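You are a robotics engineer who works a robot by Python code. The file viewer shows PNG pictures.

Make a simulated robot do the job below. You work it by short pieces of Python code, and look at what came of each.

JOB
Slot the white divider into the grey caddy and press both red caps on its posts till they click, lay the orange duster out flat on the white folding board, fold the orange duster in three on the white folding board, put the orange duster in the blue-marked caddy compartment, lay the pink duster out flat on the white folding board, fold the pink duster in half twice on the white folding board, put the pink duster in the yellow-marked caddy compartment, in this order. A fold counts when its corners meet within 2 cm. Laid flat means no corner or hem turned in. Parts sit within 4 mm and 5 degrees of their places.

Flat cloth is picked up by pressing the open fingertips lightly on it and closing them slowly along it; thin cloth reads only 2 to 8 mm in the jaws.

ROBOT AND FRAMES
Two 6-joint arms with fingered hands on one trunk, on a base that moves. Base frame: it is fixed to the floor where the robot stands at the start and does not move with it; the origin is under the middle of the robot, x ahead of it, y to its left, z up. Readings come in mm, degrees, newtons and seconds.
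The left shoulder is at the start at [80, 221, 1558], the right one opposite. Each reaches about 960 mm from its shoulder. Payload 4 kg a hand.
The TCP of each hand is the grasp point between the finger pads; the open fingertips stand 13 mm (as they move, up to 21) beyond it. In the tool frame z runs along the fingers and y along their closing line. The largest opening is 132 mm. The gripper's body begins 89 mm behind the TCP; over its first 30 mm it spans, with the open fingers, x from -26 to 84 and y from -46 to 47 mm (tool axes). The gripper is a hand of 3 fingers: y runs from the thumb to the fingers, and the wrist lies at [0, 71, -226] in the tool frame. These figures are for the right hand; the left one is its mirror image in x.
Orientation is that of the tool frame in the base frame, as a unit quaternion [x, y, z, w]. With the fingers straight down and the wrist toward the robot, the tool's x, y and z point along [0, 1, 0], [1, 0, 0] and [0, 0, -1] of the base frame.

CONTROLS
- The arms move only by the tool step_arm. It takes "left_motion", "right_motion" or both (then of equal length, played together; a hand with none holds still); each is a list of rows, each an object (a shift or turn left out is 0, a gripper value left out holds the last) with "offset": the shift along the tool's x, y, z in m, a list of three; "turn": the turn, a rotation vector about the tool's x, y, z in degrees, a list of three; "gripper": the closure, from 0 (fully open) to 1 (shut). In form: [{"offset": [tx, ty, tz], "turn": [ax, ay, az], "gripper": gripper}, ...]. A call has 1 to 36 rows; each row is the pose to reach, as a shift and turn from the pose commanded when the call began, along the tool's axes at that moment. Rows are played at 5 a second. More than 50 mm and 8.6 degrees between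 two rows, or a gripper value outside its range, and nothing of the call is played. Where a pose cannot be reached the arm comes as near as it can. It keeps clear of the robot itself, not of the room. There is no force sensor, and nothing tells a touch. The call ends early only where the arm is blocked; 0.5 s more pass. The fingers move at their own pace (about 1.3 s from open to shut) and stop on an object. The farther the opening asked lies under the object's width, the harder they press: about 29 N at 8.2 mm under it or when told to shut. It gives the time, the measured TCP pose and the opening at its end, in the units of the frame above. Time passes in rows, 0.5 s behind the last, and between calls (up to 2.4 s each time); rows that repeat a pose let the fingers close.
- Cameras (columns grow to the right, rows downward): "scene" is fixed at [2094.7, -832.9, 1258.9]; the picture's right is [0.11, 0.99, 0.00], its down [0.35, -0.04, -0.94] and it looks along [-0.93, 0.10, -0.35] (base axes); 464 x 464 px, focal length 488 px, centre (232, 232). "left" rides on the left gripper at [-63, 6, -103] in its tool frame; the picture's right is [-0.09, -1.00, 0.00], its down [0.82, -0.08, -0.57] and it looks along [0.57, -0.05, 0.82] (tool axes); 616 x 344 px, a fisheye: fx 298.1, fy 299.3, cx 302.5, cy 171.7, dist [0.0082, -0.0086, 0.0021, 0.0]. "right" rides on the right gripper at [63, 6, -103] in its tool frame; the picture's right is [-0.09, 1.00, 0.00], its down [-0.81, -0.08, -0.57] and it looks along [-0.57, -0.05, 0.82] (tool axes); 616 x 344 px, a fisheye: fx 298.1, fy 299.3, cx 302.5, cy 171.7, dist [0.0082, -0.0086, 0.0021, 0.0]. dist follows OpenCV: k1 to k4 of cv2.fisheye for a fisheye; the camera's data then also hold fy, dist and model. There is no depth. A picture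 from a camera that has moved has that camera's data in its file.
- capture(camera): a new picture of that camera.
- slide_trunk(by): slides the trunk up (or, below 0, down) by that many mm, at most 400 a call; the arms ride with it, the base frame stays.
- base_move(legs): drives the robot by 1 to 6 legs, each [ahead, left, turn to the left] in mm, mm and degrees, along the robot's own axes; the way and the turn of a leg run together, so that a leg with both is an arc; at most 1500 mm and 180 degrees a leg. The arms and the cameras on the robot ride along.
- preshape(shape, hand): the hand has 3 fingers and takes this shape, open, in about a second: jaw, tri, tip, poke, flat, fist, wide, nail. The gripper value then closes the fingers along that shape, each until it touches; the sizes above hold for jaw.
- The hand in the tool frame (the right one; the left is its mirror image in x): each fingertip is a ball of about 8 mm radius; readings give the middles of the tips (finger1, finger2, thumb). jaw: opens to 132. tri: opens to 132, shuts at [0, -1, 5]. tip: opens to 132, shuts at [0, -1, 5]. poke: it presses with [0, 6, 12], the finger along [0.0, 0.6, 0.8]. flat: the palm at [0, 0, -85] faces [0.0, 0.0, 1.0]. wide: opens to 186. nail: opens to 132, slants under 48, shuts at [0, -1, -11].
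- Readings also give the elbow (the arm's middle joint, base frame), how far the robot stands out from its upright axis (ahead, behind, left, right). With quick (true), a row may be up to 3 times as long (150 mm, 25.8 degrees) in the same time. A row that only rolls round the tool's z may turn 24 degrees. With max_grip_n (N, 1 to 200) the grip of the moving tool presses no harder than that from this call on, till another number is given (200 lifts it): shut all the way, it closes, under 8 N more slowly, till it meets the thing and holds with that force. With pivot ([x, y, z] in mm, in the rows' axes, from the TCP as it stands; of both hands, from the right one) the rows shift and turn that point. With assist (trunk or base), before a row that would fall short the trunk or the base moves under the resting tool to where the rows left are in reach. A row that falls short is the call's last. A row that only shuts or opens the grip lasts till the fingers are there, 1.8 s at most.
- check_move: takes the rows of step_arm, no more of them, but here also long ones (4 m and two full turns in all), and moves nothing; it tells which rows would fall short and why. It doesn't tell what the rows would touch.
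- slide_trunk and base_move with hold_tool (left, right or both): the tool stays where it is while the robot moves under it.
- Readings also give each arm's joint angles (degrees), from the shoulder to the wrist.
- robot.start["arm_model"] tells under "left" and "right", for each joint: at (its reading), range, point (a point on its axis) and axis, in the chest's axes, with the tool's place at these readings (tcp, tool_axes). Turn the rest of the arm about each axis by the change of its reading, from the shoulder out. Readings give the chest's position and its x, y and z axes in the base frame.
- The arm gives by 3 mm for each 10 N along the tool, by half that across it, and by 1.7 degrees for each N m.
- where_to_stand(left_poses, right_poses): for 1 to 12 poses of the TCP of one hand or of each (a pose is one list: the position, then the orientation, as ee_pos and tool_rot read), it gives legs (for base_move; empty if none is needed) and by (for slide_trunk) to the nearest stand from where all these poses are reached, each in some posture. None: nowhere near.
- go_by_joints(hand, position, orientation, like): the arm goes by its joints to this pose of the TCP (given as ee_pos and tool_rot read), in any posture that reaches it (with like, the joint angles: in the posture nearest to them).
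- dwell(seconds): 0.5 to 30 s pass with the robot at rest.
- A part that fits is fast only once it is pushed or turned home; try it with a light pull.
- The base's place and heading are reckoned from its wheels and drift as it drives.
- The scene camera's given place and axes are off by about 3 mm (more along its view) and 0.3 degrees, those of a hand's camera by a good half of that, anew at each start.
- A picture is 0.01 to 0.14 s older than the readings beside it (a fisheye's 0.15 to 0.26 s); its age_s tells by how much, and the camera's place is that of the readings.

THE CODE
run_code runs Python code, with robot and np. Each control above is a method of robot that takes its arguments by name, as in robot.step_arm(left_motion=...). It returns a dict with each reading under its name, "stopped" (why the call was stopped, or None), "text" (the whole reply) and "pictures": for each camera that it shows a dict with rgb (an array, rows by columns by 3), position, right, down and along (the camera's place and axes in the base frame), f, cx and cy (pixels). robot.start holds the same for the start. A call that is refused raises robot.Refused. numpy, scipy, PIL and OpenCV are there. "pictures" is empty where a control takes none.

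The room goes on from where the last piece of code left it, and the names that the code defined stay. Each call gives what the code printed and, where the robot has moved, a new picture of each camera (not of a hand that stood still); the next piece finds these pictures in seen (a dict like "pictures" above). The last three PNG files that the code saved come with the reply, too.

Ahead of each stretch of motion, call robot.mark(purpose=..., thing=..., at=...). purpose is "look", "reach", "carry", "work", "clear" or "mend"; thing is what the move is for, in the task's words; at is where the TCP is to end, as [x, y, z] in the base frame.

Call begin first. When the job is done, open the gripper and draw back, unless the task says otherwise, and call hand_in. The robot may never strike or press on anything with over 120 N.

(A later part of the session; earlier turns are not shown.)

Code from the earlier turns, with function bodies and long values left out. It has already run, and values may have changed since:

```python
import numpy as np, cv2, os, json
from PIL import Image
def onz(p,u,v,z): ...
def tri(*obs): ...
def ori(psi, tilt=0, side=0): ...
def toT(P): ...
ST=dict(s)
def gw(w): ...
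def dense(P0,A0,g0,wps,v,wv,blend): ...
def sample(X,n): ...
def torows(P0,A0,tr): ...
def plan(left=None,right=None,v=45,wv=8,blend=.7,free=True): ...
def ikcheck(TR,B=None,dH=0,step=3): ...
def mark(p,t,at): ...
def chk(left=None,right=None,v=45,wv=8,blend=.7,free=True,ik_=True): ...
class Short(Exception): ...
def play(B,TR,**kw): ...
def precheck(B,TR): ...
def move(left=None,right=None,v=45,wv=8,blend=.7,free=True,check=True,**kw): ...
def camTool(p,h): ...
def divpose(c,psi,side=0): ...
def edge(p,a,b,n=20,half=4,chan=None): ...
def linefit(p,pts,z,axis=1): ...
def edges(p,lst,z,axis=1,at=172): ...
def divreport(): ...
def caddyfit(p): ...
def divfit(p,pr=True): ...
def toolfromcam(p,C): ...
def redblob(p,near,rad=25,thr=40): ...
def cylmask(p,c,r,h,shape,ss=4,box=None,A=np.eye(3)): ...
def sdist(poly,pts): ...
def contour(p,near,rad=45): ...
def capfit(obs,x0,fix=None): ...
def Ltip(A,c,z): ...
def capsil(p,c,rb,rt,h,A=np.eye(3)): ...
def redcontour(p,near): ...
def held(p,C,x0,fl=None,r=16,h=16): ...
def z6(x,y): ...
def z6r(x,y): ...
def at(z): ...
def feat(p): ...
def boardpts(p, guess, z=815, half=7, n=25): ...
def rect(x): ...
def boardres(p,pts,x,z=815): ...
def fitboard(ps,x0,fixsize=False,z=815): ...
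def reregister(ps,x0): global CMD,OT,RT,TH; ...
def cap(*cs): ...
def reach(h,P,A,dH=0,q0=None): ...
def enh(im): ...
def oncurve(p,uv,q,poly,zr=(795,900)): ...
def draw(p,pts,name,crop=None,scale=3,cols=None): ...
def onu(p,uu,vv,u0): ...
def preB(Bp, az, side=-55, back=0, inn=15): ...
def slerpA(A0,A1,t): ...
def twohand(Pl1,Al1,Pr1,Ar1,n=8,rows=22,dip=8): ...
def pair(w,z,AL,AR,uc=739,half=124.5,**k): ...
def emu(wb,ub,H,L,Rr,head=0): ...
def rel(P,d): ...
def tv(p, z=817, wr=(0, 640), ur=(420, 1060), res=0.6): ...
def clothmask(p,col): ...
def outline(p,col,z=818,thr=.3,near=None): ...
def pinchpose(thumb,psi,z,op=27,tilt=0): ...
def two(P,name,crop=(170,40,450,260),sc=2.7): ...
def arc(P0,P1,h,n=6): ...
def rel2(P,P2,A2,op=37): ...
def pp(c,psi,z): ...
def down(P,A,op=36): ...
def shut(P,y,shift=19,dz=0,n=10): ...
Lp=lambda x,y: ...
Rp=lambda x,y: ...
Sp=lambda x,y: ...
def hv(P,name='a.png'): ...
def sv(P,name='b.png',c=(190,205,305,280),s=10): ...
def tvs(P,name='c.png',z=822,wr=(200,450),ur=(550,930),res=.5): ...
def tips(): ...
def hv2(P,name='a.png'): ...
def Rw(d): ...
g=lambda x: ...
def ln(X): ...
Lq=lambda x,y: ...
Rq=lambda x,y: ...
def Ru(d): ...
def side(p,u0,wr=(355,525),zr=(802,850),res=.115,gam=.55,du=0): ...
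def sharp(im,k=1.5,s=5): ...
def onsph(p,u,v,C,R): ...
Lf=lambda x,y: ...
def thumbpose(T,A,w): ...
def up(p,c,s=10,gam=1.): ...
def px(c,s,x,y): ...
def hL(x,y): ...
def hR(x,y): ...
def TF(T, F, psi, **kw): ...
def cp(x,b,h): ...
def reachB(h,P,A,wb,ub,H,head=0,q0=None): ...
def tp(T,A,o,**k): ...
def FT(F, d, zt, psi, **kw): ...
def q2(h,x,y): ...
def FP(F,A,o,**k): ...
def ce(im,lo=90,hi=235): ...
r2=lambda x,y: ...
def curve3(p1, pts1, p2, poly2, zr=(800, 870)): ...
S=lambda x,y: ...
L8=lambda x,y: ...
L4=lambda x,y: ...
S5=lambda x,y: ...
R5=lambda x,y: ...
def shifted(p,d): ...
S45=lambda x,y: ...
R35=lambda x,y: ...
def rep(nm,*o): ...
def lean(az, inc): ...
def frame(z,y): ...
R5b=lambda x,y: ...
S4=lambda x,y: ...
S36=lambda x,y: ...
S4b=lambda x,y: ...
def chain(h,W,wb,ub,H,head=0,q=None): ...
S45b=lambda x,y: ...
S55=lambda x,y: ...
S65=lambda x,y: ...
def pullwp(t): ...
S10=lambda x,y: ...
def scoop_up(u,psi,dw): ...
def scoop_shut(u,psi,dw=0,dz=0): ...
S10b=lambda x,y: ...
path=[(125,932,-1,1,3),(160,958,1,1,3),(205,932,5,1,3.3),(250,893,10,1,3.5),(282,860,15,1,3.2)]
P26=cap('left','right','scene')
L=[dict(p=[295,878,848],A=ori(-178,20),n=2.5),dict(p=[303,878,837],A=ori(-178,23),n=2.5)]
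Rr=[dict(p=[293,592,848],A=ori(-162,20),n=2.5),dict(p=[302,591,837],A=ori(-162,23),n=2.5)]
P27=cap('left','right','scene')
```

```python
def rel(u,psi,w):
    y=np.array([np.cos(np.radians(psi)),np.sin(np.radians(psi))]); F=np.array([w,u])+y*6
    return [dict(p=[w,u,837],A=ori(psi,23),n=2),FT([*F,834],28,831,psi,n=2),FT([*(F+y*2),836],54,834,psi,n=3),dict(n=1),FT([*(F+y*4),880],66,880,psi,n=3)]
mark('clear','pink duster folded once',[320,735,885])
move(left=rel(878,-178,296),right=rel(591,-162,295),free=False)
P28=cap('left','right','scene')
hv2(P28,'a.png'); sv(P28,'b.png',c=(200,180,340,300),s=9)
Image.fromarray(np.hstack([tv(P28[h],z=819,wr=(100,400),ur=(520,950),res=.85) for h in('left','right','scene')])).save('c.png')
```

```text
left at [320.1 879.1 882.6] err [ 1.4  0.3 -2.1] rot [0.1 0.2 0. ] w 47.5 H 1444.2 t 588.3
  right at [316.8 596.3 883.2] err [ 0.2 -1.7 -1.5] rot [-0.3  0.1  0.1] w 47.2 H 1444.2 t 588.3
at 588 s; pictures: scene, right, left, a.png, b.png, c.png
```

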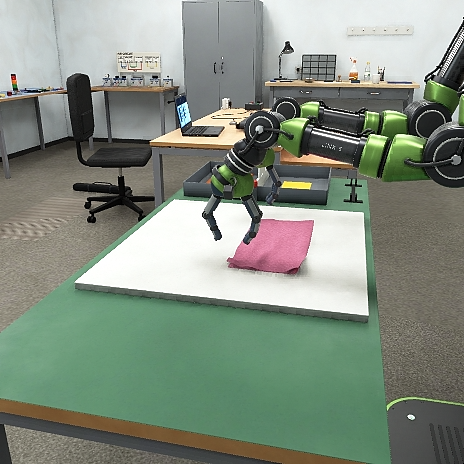

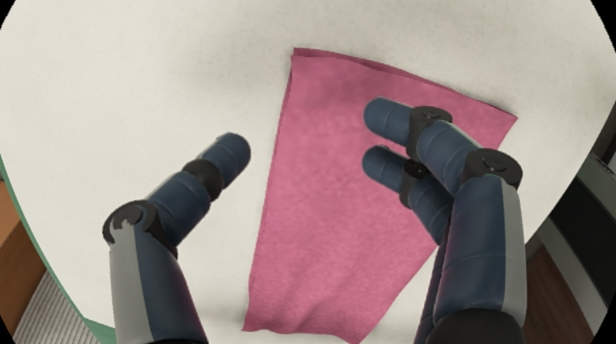

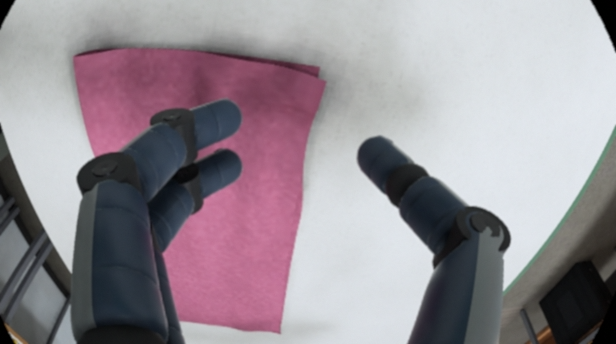

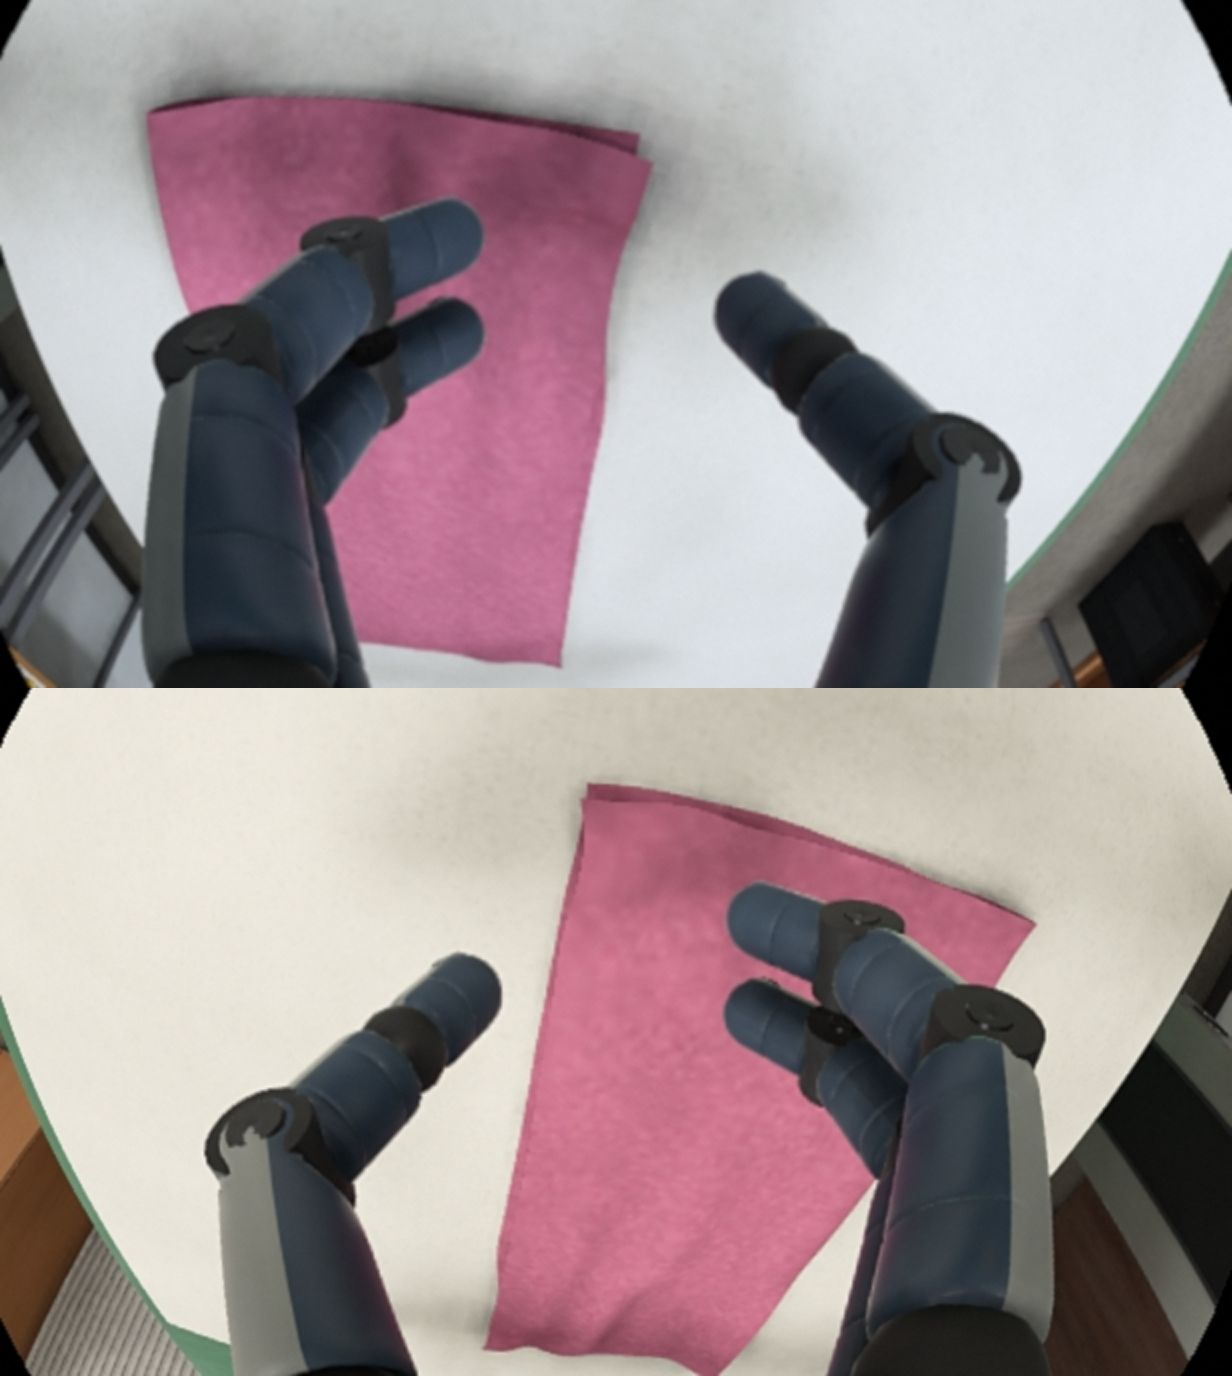

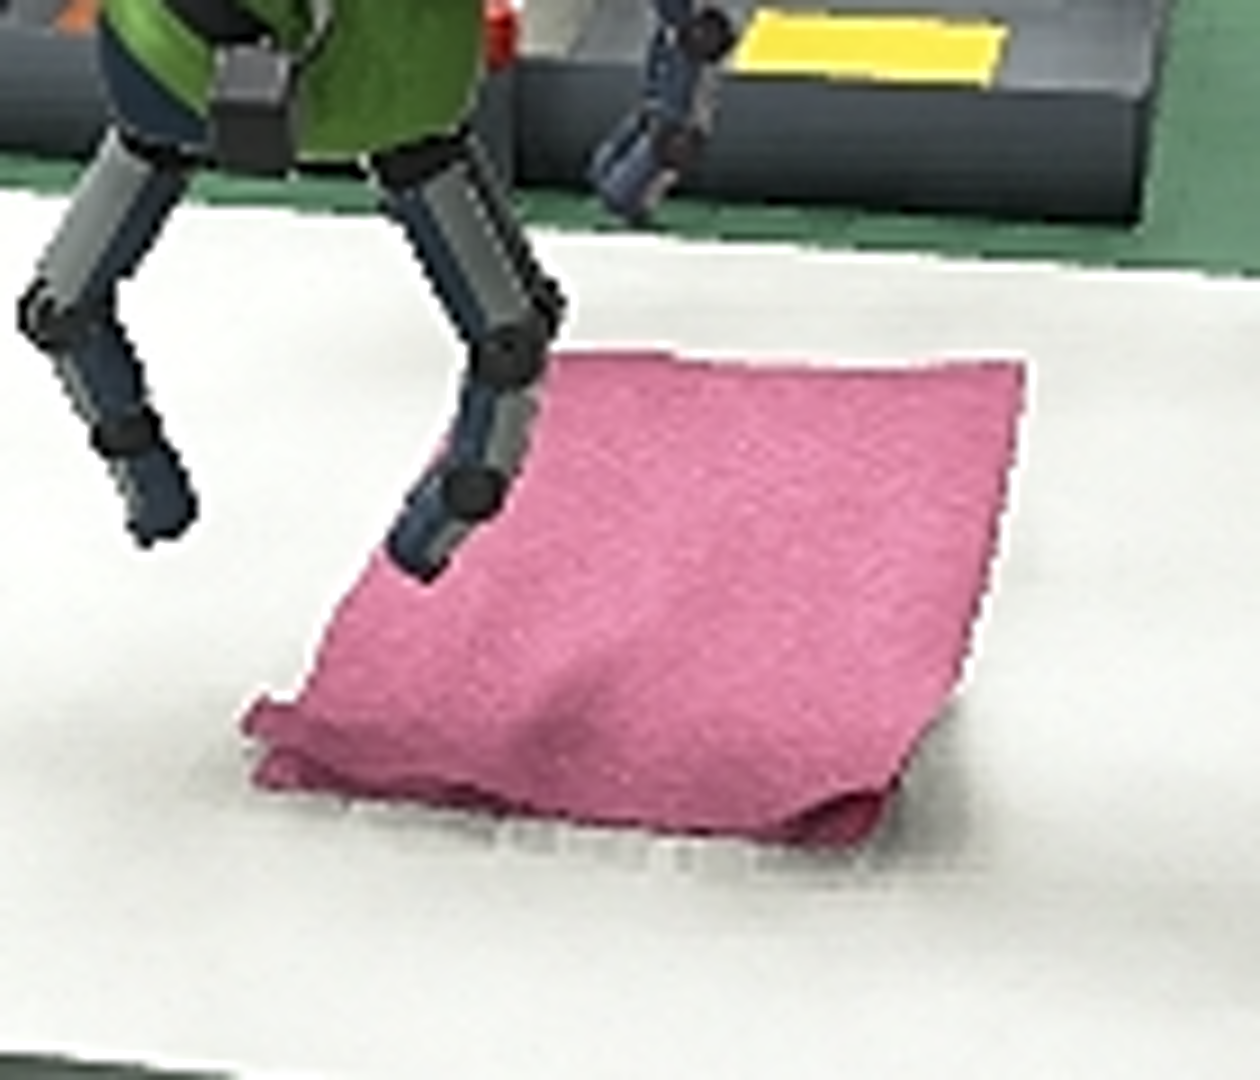

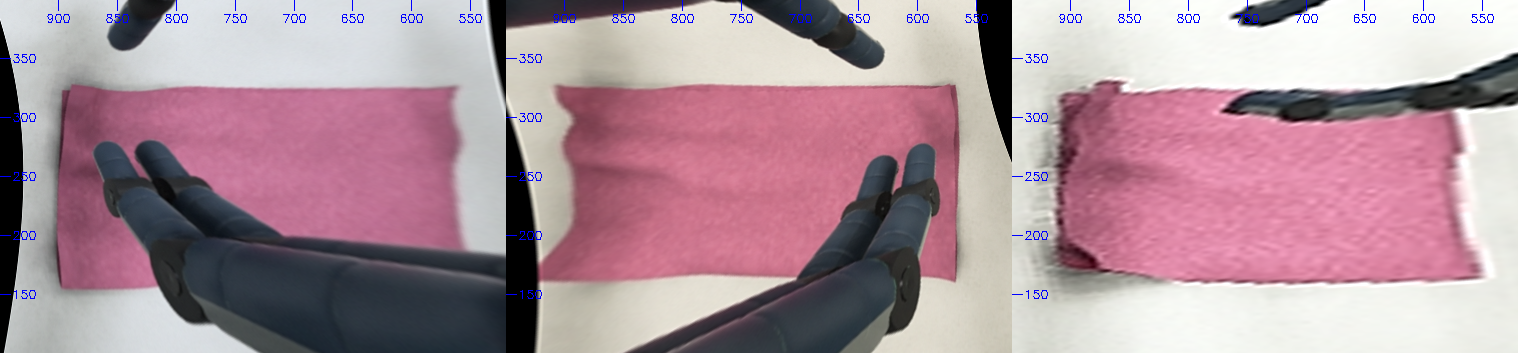

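```python
def sidelean(wp,deg,piv):
    R=Ru(deg); piv=np.array(piv,float); return dict(wp,p=piv+R@(np.array(wp['p'])-piv),A=R@wp['A'])
def scoopset(u,psi,ln):
    out=[]
    for F,d,zt in (([-22,u,779],112,838),([0,u,779],112,838),([3,u,815],88,839),([9,u,824],32,833)):
        out.append(sidelean(FT(F,d,zt,psi),ln,F))
    out.append(dict(p=[28,u,836],A=Ru(ln)@ori(psi,-5))); out.append(dict(p=[160,u,955],A=Ru(ln)@ori(psi,0))); out.append(dict(p=[298,u,840],A=Ru(ln)@ori(psi,20)))
    return out
for uc,wb,H in ((740,-303,1444),(680,-303,1444),(620,-303,1444),(680,-303,1390),(680,-350,1444)):
    az=np.degrees(np.arctan2(uc-61-524,28-(wb+80))); pr=-175+az
    Ls=scoopset(uc+61,-184,-8); Rs=scoopset(uc-61,pr,8)
    print(uc,wb,H,'psiR',round(pr))
    print('  L',chain('left',Ls,wb,745,H)); print('  R',chain('right',Rs,wb,745,H))
    print('  ',emu(wb,745,H,Ls,Rs)[:400])
```

```text
740 -303 1444 psiR -143
  L [([-55, -32, 106, -75, -46, -80], 0.0), ([-49, -30, 105, -74, -40, -84], 0.0), ([-42, -29, 114, -41, -42, -117], 0.0), ([-46, -31, 115, -45, -44, -112], 0.0), ([-38, -27, 117, -25, -49, -133], 0.0), ([-22, -4, 119, -6, -74, -160], 0.0), ([-14, 27, 60, 4, -66, -170], 0.0)]
  R [([-30, -35, 106, 98, -8, 86], 0.0), ([-26, -32, 105, 88, -13, 95], 0.0), ([-27, -31, 113, 28, -27, 155], 0.0), ([-24, -34, 115, 33, -27, 149], 0.0), ([-23, -29, 116, 23, -41, 158], 0.0), ([-15, -5, 119, 21, -74, 162], 0.0), ([-14, 27, 60, 16, -67, 155], 0.0)]
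   every row is in reach
680 -303 1444 psiR -154
  L [([-65, -25, 102, -72, -56, -81], 0.0), ([-60, -23, 101, -71, -51, -84], 0.0), ([-53, -22, 109, -47, -51, -109], 0.0), ([-57, -24, 111, -48, -54, -105], 0.0), ([-49, -21, 112, -32, -56, -122], 0.0), ([-31, 0, 115, -12, -75, -151], 0.0), ([-20, 31, 54, 2, -63, -164], 0.0)]
  R [([-13, -39, 108, 95, -15, 87], 0.0), ([-10, -36, 107, 87, -17, 94], 0.0), ([-12, -34, 116, 34, -28, 148], 0.0), ([-9, -37, 117, 39, -29, 142], 0.0), ([-10, -32, 119, 25, -43, 155], 0.0), ([-6, -7, 121, 19, -75, 165], 0.0), ([-7, 25, 64, 15, -69, 160], 0.0)]
   every row is in reach
620 -303 1444 psiR -167
  L [([-71, -16, 96, -71, -62, -82], 0.0), ([-66, -15, 95, -70, -58, -84], 0.0), ([-60, -15, 104, -49, -58, -104], 0.0), ([-64, -16, 105, -50, -61, -102], 0.0), ([-57, -14, 107, -35, -62, -116], 0.0), ([-38, 5, 109, -17, -76, -144], 0.0), ([-25, 37, 44, 0, -59, -157], 0.0)]
  R [([9, -40, 109, 87, -24, 92], 0.0), ([8, -37, 108, 83, -22, 97], 0.0), ([4, -36, 117, 37, -32, 144], 0.0), ([7, -39, 118, 42, -33, 138], 0.0), ([4, -34, 120, 26, -44, 154], 0.0), ([2, -8, 123, 16, -75, 170], 0.0), ([-1, 24, 65, 12, -69, 167], 0.0)]
   every row is in reach
680 -303 1390 psiR -154
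  L [([-65, -27, 113, -67, -59, -91], 0.0), ([-60, -25, 112, -65, -54, -94], 0.0), ([-53, -23, 119, -42, -57, -116], 0.0), ([-57, -25, 121, -44, -60, -113], 0.0), ([-49, -21, 121, -29, -64, -127], 0.0), ([-31, 3, 121, -11, -84, -153], 0.0), ([-20, 30, 65, 2, -73, -163], 0.0)]
  R [([-12, -42, 119, 68, -16, 115], 0.0), ([-10, -39, 118, 64, -19, 119], 0.0), ([-12, -36, 125, 27, -36, 156], 0.0), ([-9, -39, 127, 32, -36, 150], 0.0), ([-10, -33, 128, 22, -50, 160], 0.0), ([-6, -3, 127, 18, -84, 168], 0.0), ([-7, 24, 73, 14, -78, 163], 0.0)]
   every row is in reach
680 -350 1444 psiR -157
  L [([-54, -21, 100, -70, -46, -87], 0.0), ([-50, -19, 98, -69, -42, -90], 0.0), ([-45, -17, 106, -41, -46, -118], 0.0), ([-48, -20, 108, -43, -48, -115], 0.0), ([-42, -16, 109, -26, -54, -131], 0.0), ([-27, 6, 108, -10, -74, -154], 0.0), ([-18, 44, 30, 3, -53, -166], 0.0)]
  R [([-11, -33, 106, 79, -14, 105], 0.0), ([-9, -30, 104, 74, -16, 109], 0.0), ([-11, -27, 112, 29, -31, 154], 0.0), ([-9, -31, 114, 32, -31, 150], 0.0), ([-9, -25, 115, 22, -45, 160], 0.0), ([-6, 0, 114, 17, -74, 168], 0.0), ([-7, 35, 47, 15, -62, 161], 0.0)]
   every row is in reach
at 588 s; pictures: scene
```

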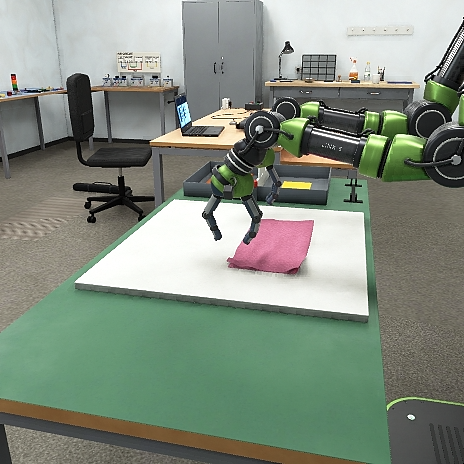

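```python
c0=np.array([243,734.]); c1=np.array([222,636.])
def rotwp(t,z=825.6,n=2.2):
    th=np.radians(90*t); a=np.array([np.sin(th),np.cos(th)]); b=np.array([np.cos(th),-np.sin(th)]); c=c0+(c1-c0)*t
    s=1+.008*min(1,3*t)
    Lp=c+s*(135*a+40*b); Rp=c-s*(135*a+40*b)
    return tp([*Lp,z],Ru(-14*t)@ori(-118-85*t,9+2*t),50,n=n), tp([*Rp,z],Ru(6*t)@ori(-88-66*t,9),50,n=n)
W=[rotwp(t) for t in np.linspace(0,1,11)]
print('L',chain('left',[w[0] for w in W[::2]],-303.1,744.8,1444.2)); print('R',chain('right',[w[1] for w in W[::2]],-303.1,744.8,1444.2))
B,TR=plan([w[0] for w in W],[w[1] for w in W],45,8,.7,True); print(precheck(B,TR)[1][:400])
for w in (W[-1][0],W[-1][1]): print(w['p'], w['p']+w['A']@np.array([0,71,-226]), [(w['p']+w['A']@np.array([x,33.5,5])).round(1) for x in (-12,12)])
```

```text
L [([-18, 18, 73, -31, -86, -99], 0.0), ([-19, 23, 67, -25, -76, -112], 0.0), ([-20, 27, 59, -19, -65, -126], 0.0), ([-22, 32, 51, -11, -56, -141], 0.0), ([-25, 37, 41, -1, -46, -158], 0.0), ([-30, 41, 34, 7, -39, -172], 11.0)]
R [([-1, 7, 88, 31, -95, 92], 0.0), ([-1, -2, 98, 31, -89, 104], 0.0), ([-3, -10, 106, 30, -81, 117], 0.0), ([-8, -16, 111, 26, -73, 133], 0.0), ([-15, -18, 113, 18, -65, 154], 0.0), ([-20, -18, 112, 11, -61, 172], 7.9)]
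left hand would fall short: row 33, 34 (row 33: joint 6 at its end (1 is at the shoulder); short by 8.0 mm and 3.0 degrees; the last pose is in reach with the trunk moved by -100.0 mm; with assist the robot looks for a place from which the rows are in reach) | right hand would fall short: row 33, 34 (row 33: joint 6 at its end (1 is at the shoulder); short by 4.0 mm and 2.0 degrees; the last pose 
[327.8 610.7 832.9] [ 303.4  677.8 1058.8] [array([301.4, 634.6, 828.5]), array([292. , 613.2, 833.9])]
[ 56.1 660.8 833.6] [  24.8  621.2 1065.1] [array([ 20.4, 656.8, 833.5]), array([ 30.9, 635.3, 831.3])]
at 588 s; pictures: scene
```

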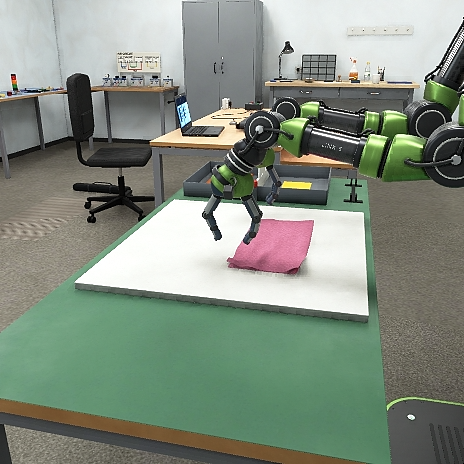

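```python
def rotwp(t,z=825.6,n=2.2):
    th=np.radians(90*t); a=np.array([np.sin(th),np.cos(th)]); b=np.array([np.cos(th),-np.sin(th)]); c=c0+(c1-c0)*t
    s=1+.008*min(1,3*t)
    Lp=c+s*(135*a+40*b); Rp=c-s*(135*a+40*b)
    return tp([*Lp,z],Ru(-8*t)@ori(-120-72*t,10+2*t),50,n=n), tp([*Rp,z],Ru(5*t)@ori(-88-58*t,10),50,n=n)
W=[rotwp(t) for t in np.linspace(0,1,11)]
B,TR=plan([w[0] for w in W],[w[1] for w in W],45,8,.7,True); ok,t=precheck(B,TR); print(t[:300])
if ok:
    a=rotwp(0,852,5.5); b=rotwp(0,838,1.5); c=rotwp(0,825.6,2.5)
    mark('reach','folded pink duster, both ends',[243,734,833])
    move(left=[a[0],b[0],c[0]],right=[a[1],b[1],c[1]]); tips()
    W=[rotwp(t) for t in (.1,.2,.3,.4)]
    mark('work','turn the folded pink duster on the board',[222,636,833])
    move(left=[w[0] for w in W],right=[w[1] for w in W],free=False); tips()
    P29=cap('left','right','scene')
    hv2(P29,'a.png'); sv(P29,'b.png',c=(200,170,360,300),s=8)
```

```text
every row is in reach
  left at [266.2 840.7 837.1] err [-0.2  0.3  1.3] rot [ 0.1 -0.2 -0. ] w 49.1 H 1444.6 t 592.0
  right at [204.8 566.  837.3] err [ 0.6 -0.   1.5] rot [ 0.2 -0.1 -0.1] w 48.9 H 1444.6 t 592.0
left [[238.7, 818.4, 837.4], [260.3, 806.8, 837.4], [282.8, 869.2, 827.8]]
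right [[217.9, 532.8, 837.4], [193.7, 533.2, 837.7], [203.9, 598.5, 826.5]]
  left at [318.3 765.7 838.9] err [-0.7  0.9  1.7] rot [ 0.1 -0.   0.1] w 49.1 H 1444.6 t 594.5
  right at [108.6 579.2 834.6] err [-1.4  1.9 -0.1] rot [ 0.4 -0.1 -0.1] w 48.7 H 1444.6 t 594.5
left [[283.4, 759.4, 840.2], [296.9, 738.9, 841.2], [346.4, 782.1, 828.2]]
right [[107.6, 543.6, 833.4], [85.6, 553.4, 834.0], [120.6, 609.9, 825.0]]
at 595 s; pictures: scene, right, left, a.png, b.png
```

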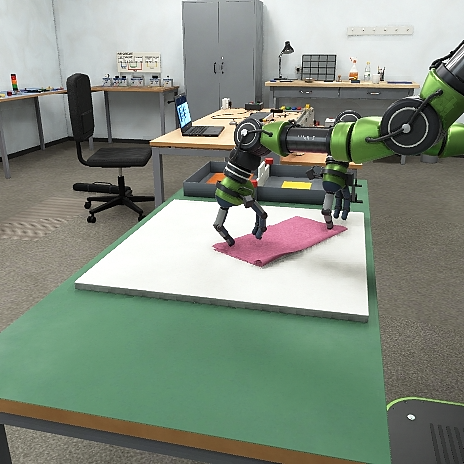

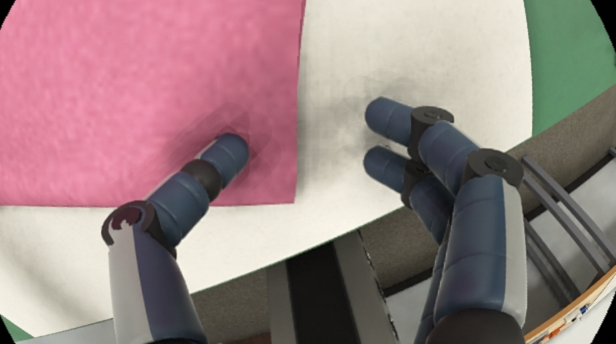

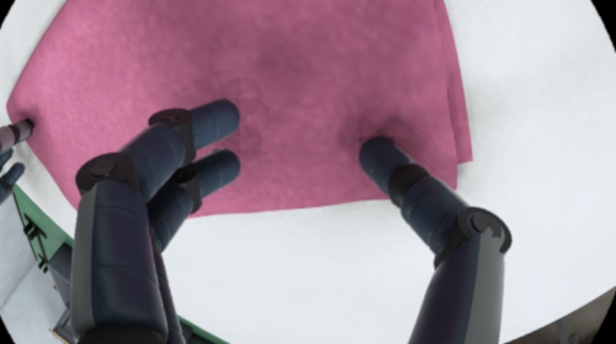

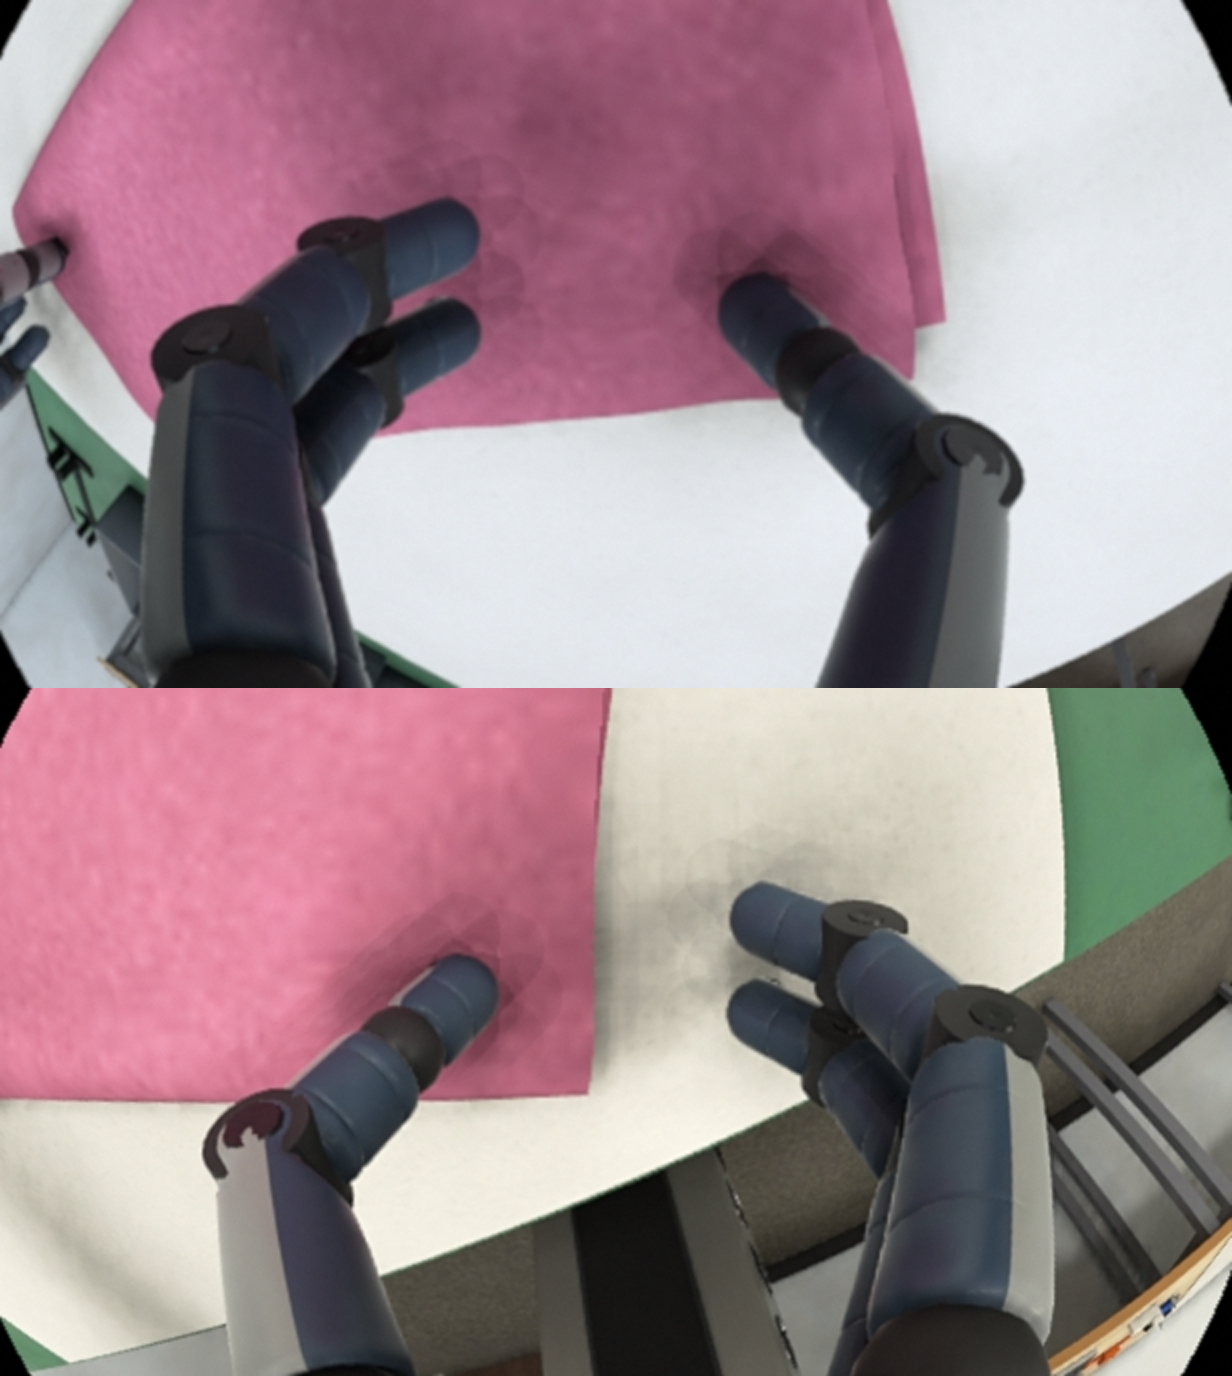

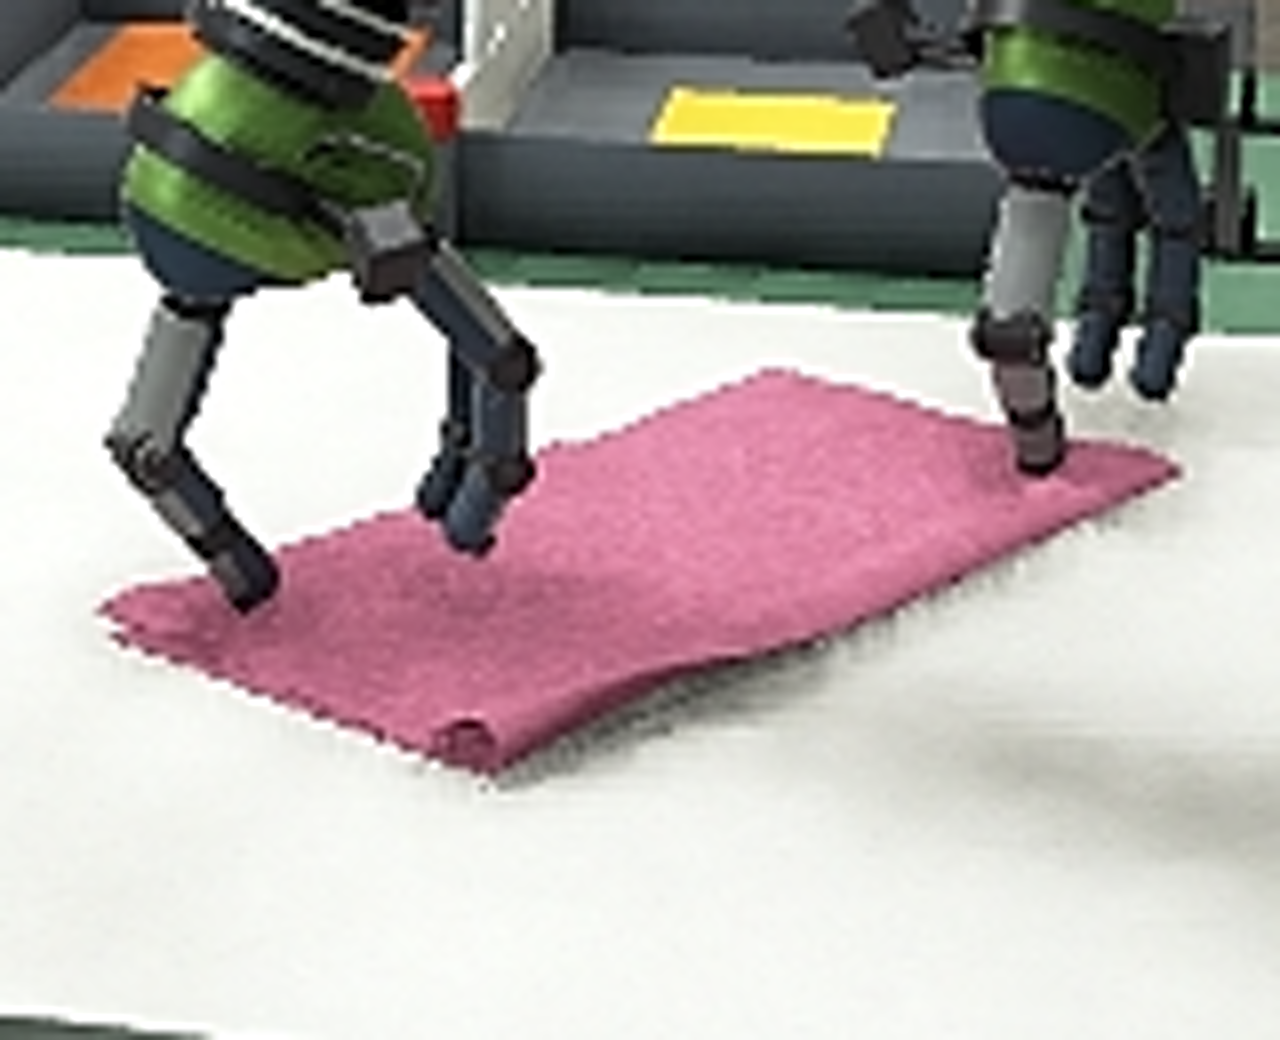

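```python
def stripco(X,t):
    th=np.radians(90*t); a=np.array([np.sin(th),np.cos(th)]); b=np.array([np.cos(th),-np.sin(th)]); c=c0+(c1-c0)*t
    return np.round([(X[:2]-c)@a,(X[:2]-c)@b,X[2]],1)
S8=lambda x,y: px((200,170),8,x,y)
lo=onz(P29['left'],*q2('left',946,322),817); print('lower',stripco(lo,.4))
for z in (820,825): print('upper',stripco(onz(P29['left'],*q2('left',913,380),z),.4), stripco(onz(P29['left'],*q2('left',700,405),z),.4))
print(tri((P29['left'],*q2('left',913,380)),(P29['scene'],*S8(95,610))))
print('right crease corner',stripco(onz(P29['right'],*q2('right',588,1094),820),.4))
print('before: lower',stripco(onz(P28['left'],*q2('left',639,135),817),0),'upper',stripco(onz(P28['left'],*q2('left',653,163),826),0),'crease corner',stripco(onz(P28['right'],*q2('right',1036,925),822),0))
Image.fromarray(up(P29['left'],(400,100,500,220),9,.7)).save('a.png')
```

```text
lower [178.8  54.7 817. ]
upper [169.7  68.9 820. ] [113.8  69.3 820. ]
upper [168.7  64.6 825. ] [115.2  65.1 825. ]
(array([390.5, 790.9, 816.5]), [1.9, 1.9])
right crease corner [-171.7  -72.4  820. ]
before: lower [162.6  80.8 817. ] upper [157.5  85.2 826. ] crease corner [-165.8  -79.5  822. ]
at 595 s; pictures: a.png
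```

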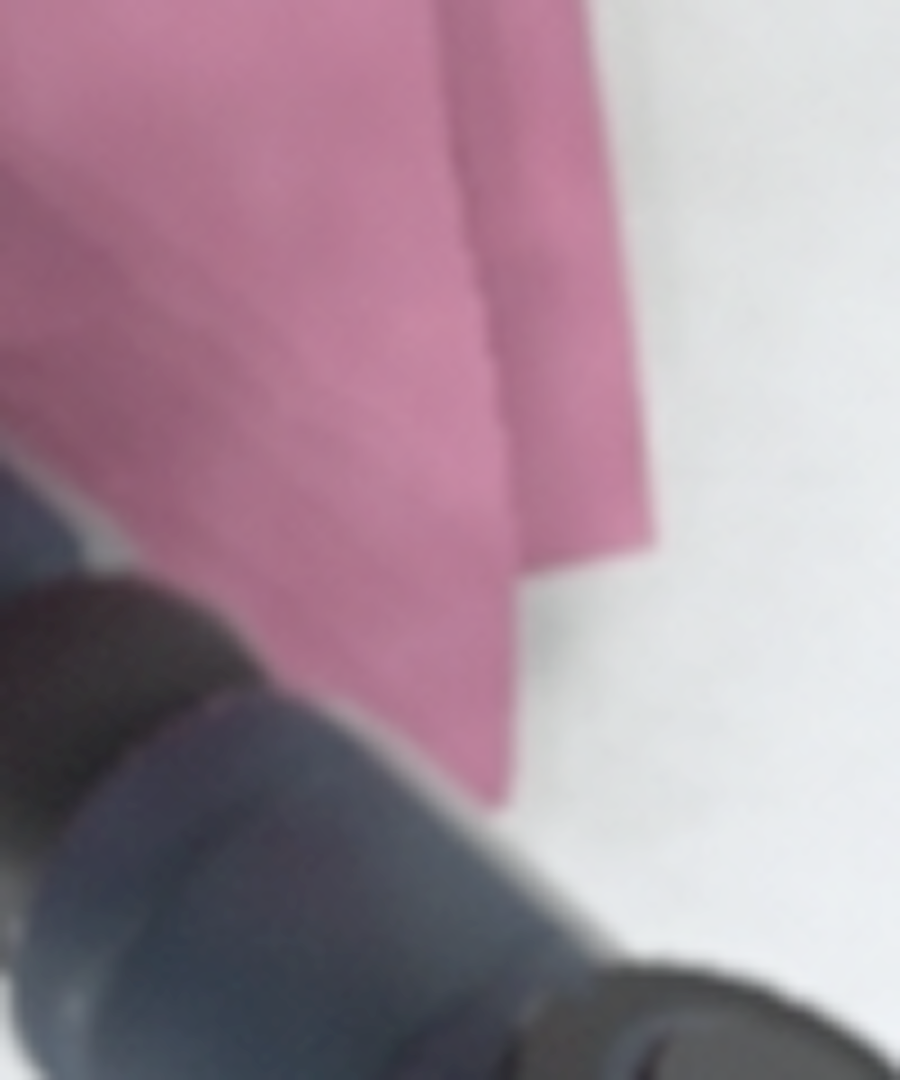

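```python
W=[rotwp(t,n=1.6) for t in (.475,.55)]
move(left=[w[0] for w in W],right=[w[1] for w in W],free=False); tips()
P30=cap('left','right','scene')
hv2(P30,'a.png'); sv(P30,'b.png',c=(200,170,360,300),s=8)
```

```text
left at [329.4 726.3 839.2] err [-0.9 -1.   1.9] rot [ 0.1  0.1 -0. ] w 49.1 H 1444.5 t 596.3
  right at [ 86.3 593.6 835.3] err [1.  0.3 0.9] rot [ 0.4  0.2 -0.1] w 50.1 H 1444.5 t 596.3
left [[294.0, 726.7, 840.3], [303.3, 704.1, 841.9], [360.2, 736.8, 828.3]]
right [[79.9, 558.5, 833.6], [59.6, 571.5, 834.7], [102.7, 622.2, 825.9]]
at 596 s; pictures: scene, right, left, a.png, b.png
```

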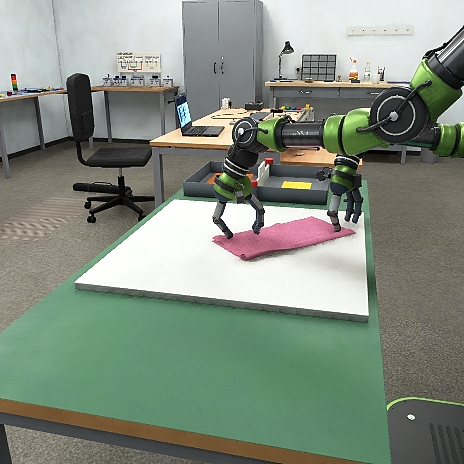

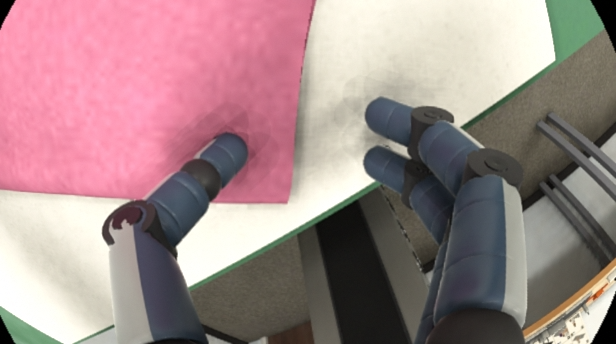

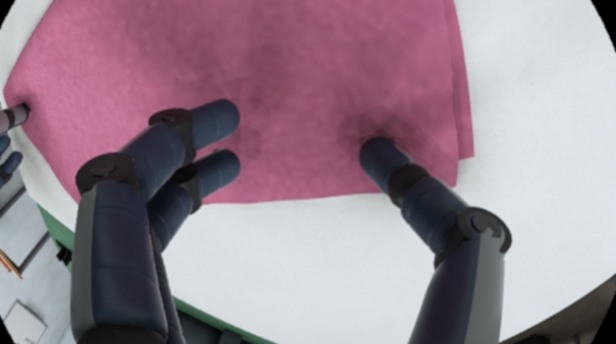

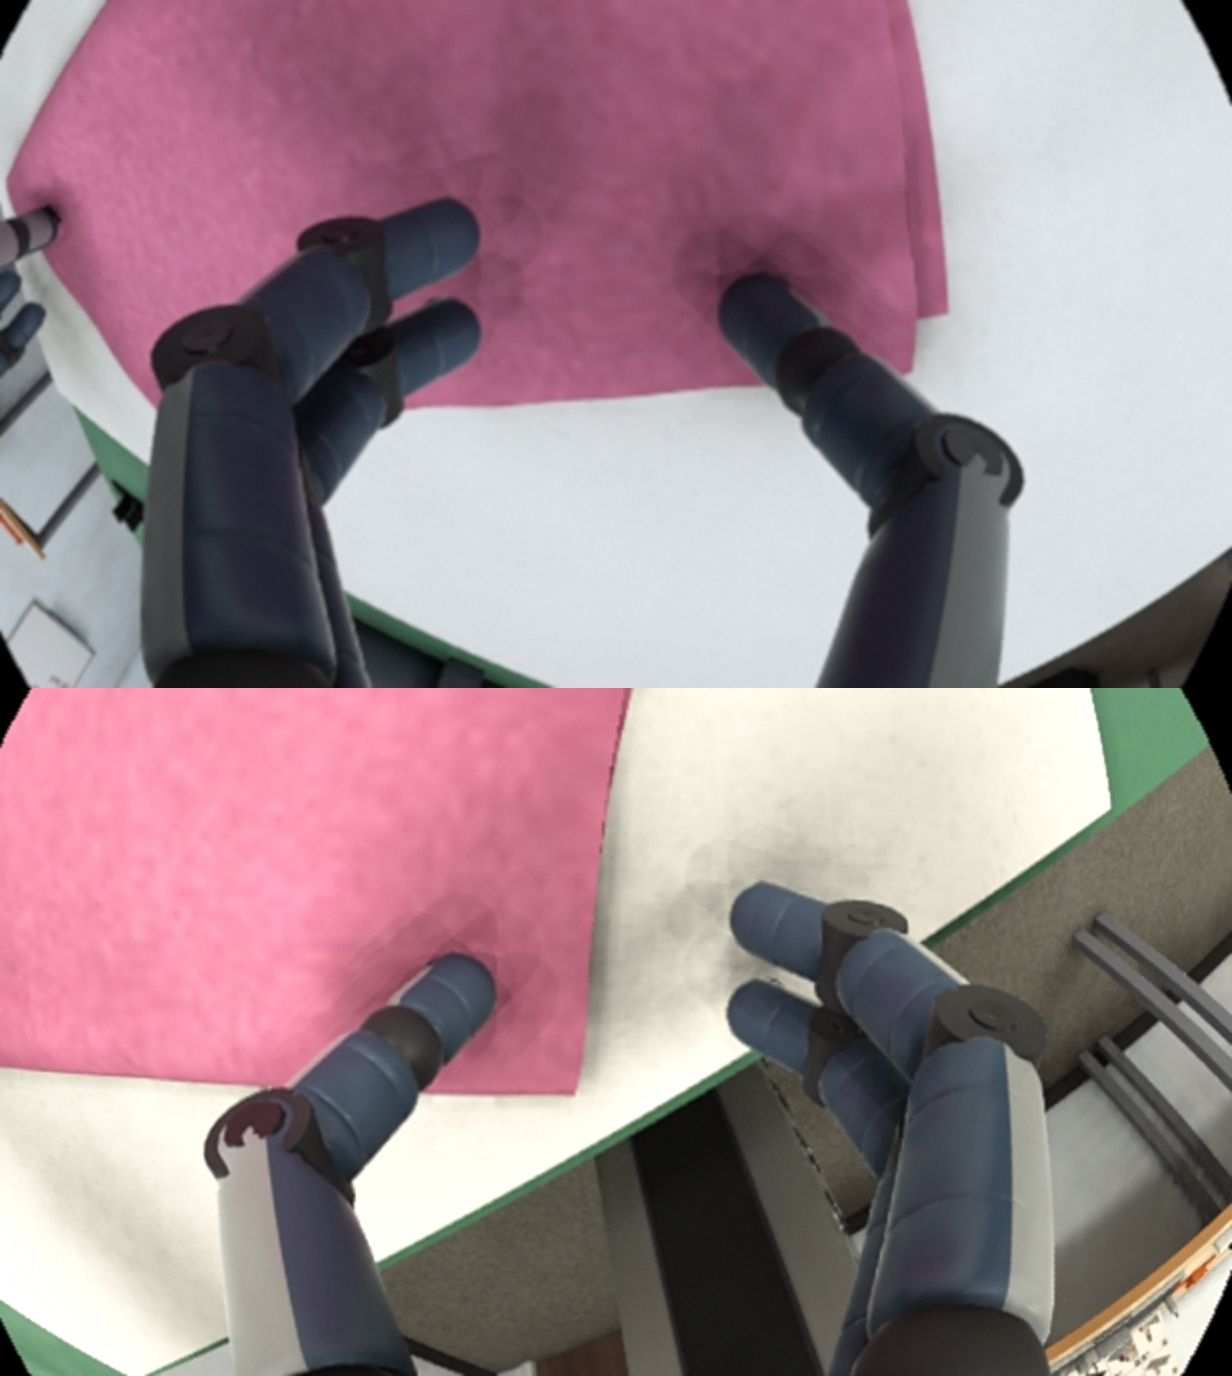

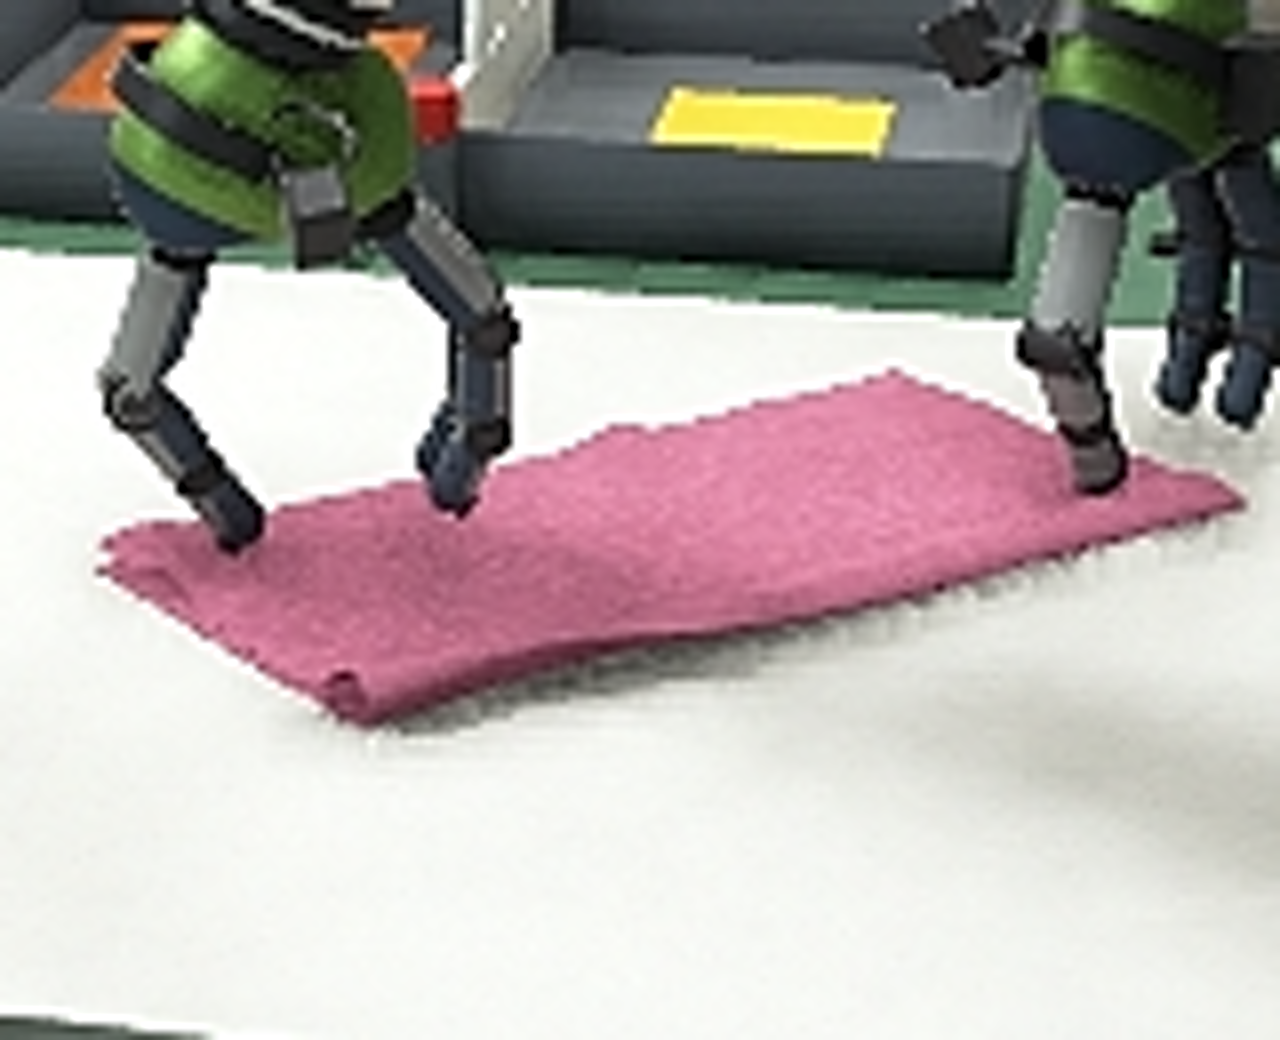

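```python
W=[rotwp(t,n=1.7) for t in (.625,.7,.775,.85,.925,1.0)]
move(left=[w[0] for w in W],right=[w[1] for w in W],free=False); tips()
P31=cap('left','right','scene')
hv2(P31,'a.png'); sv(P31,'b.png',c=(205,170,375,290),s=7.5)
Image.fromarray(np.hstack([tv(P31[h],z=819,wr=(20,430),ur=(500,780),res=.6) for h in('left','right','scene')])).save('c.png')
```

```text
left at [325.5 602.3 837.8] err [-0.6 -1.7  1.9] rot [0.2 0.  0.1] w 49.1 H 1444.3 t 599.4
  right at [ 58.4 657.4 834.9] err [-0.2  0.4  0.8] rot [ 0.4 -0.2 -0.1] w 49.0 H 1444.3 t 599.4
left [[295.8, 621.6, 836.8], [291.5, 597.7, 840.0], [357.4, 594.1, 828.3]]
right [[37.2, 628.8, 832.4], [24.7, 649.4, 834.6], [85.5, 676.3, 825.8]]
at 599 s; pictures: scene, right, left, a.png, b.png, c.png
```

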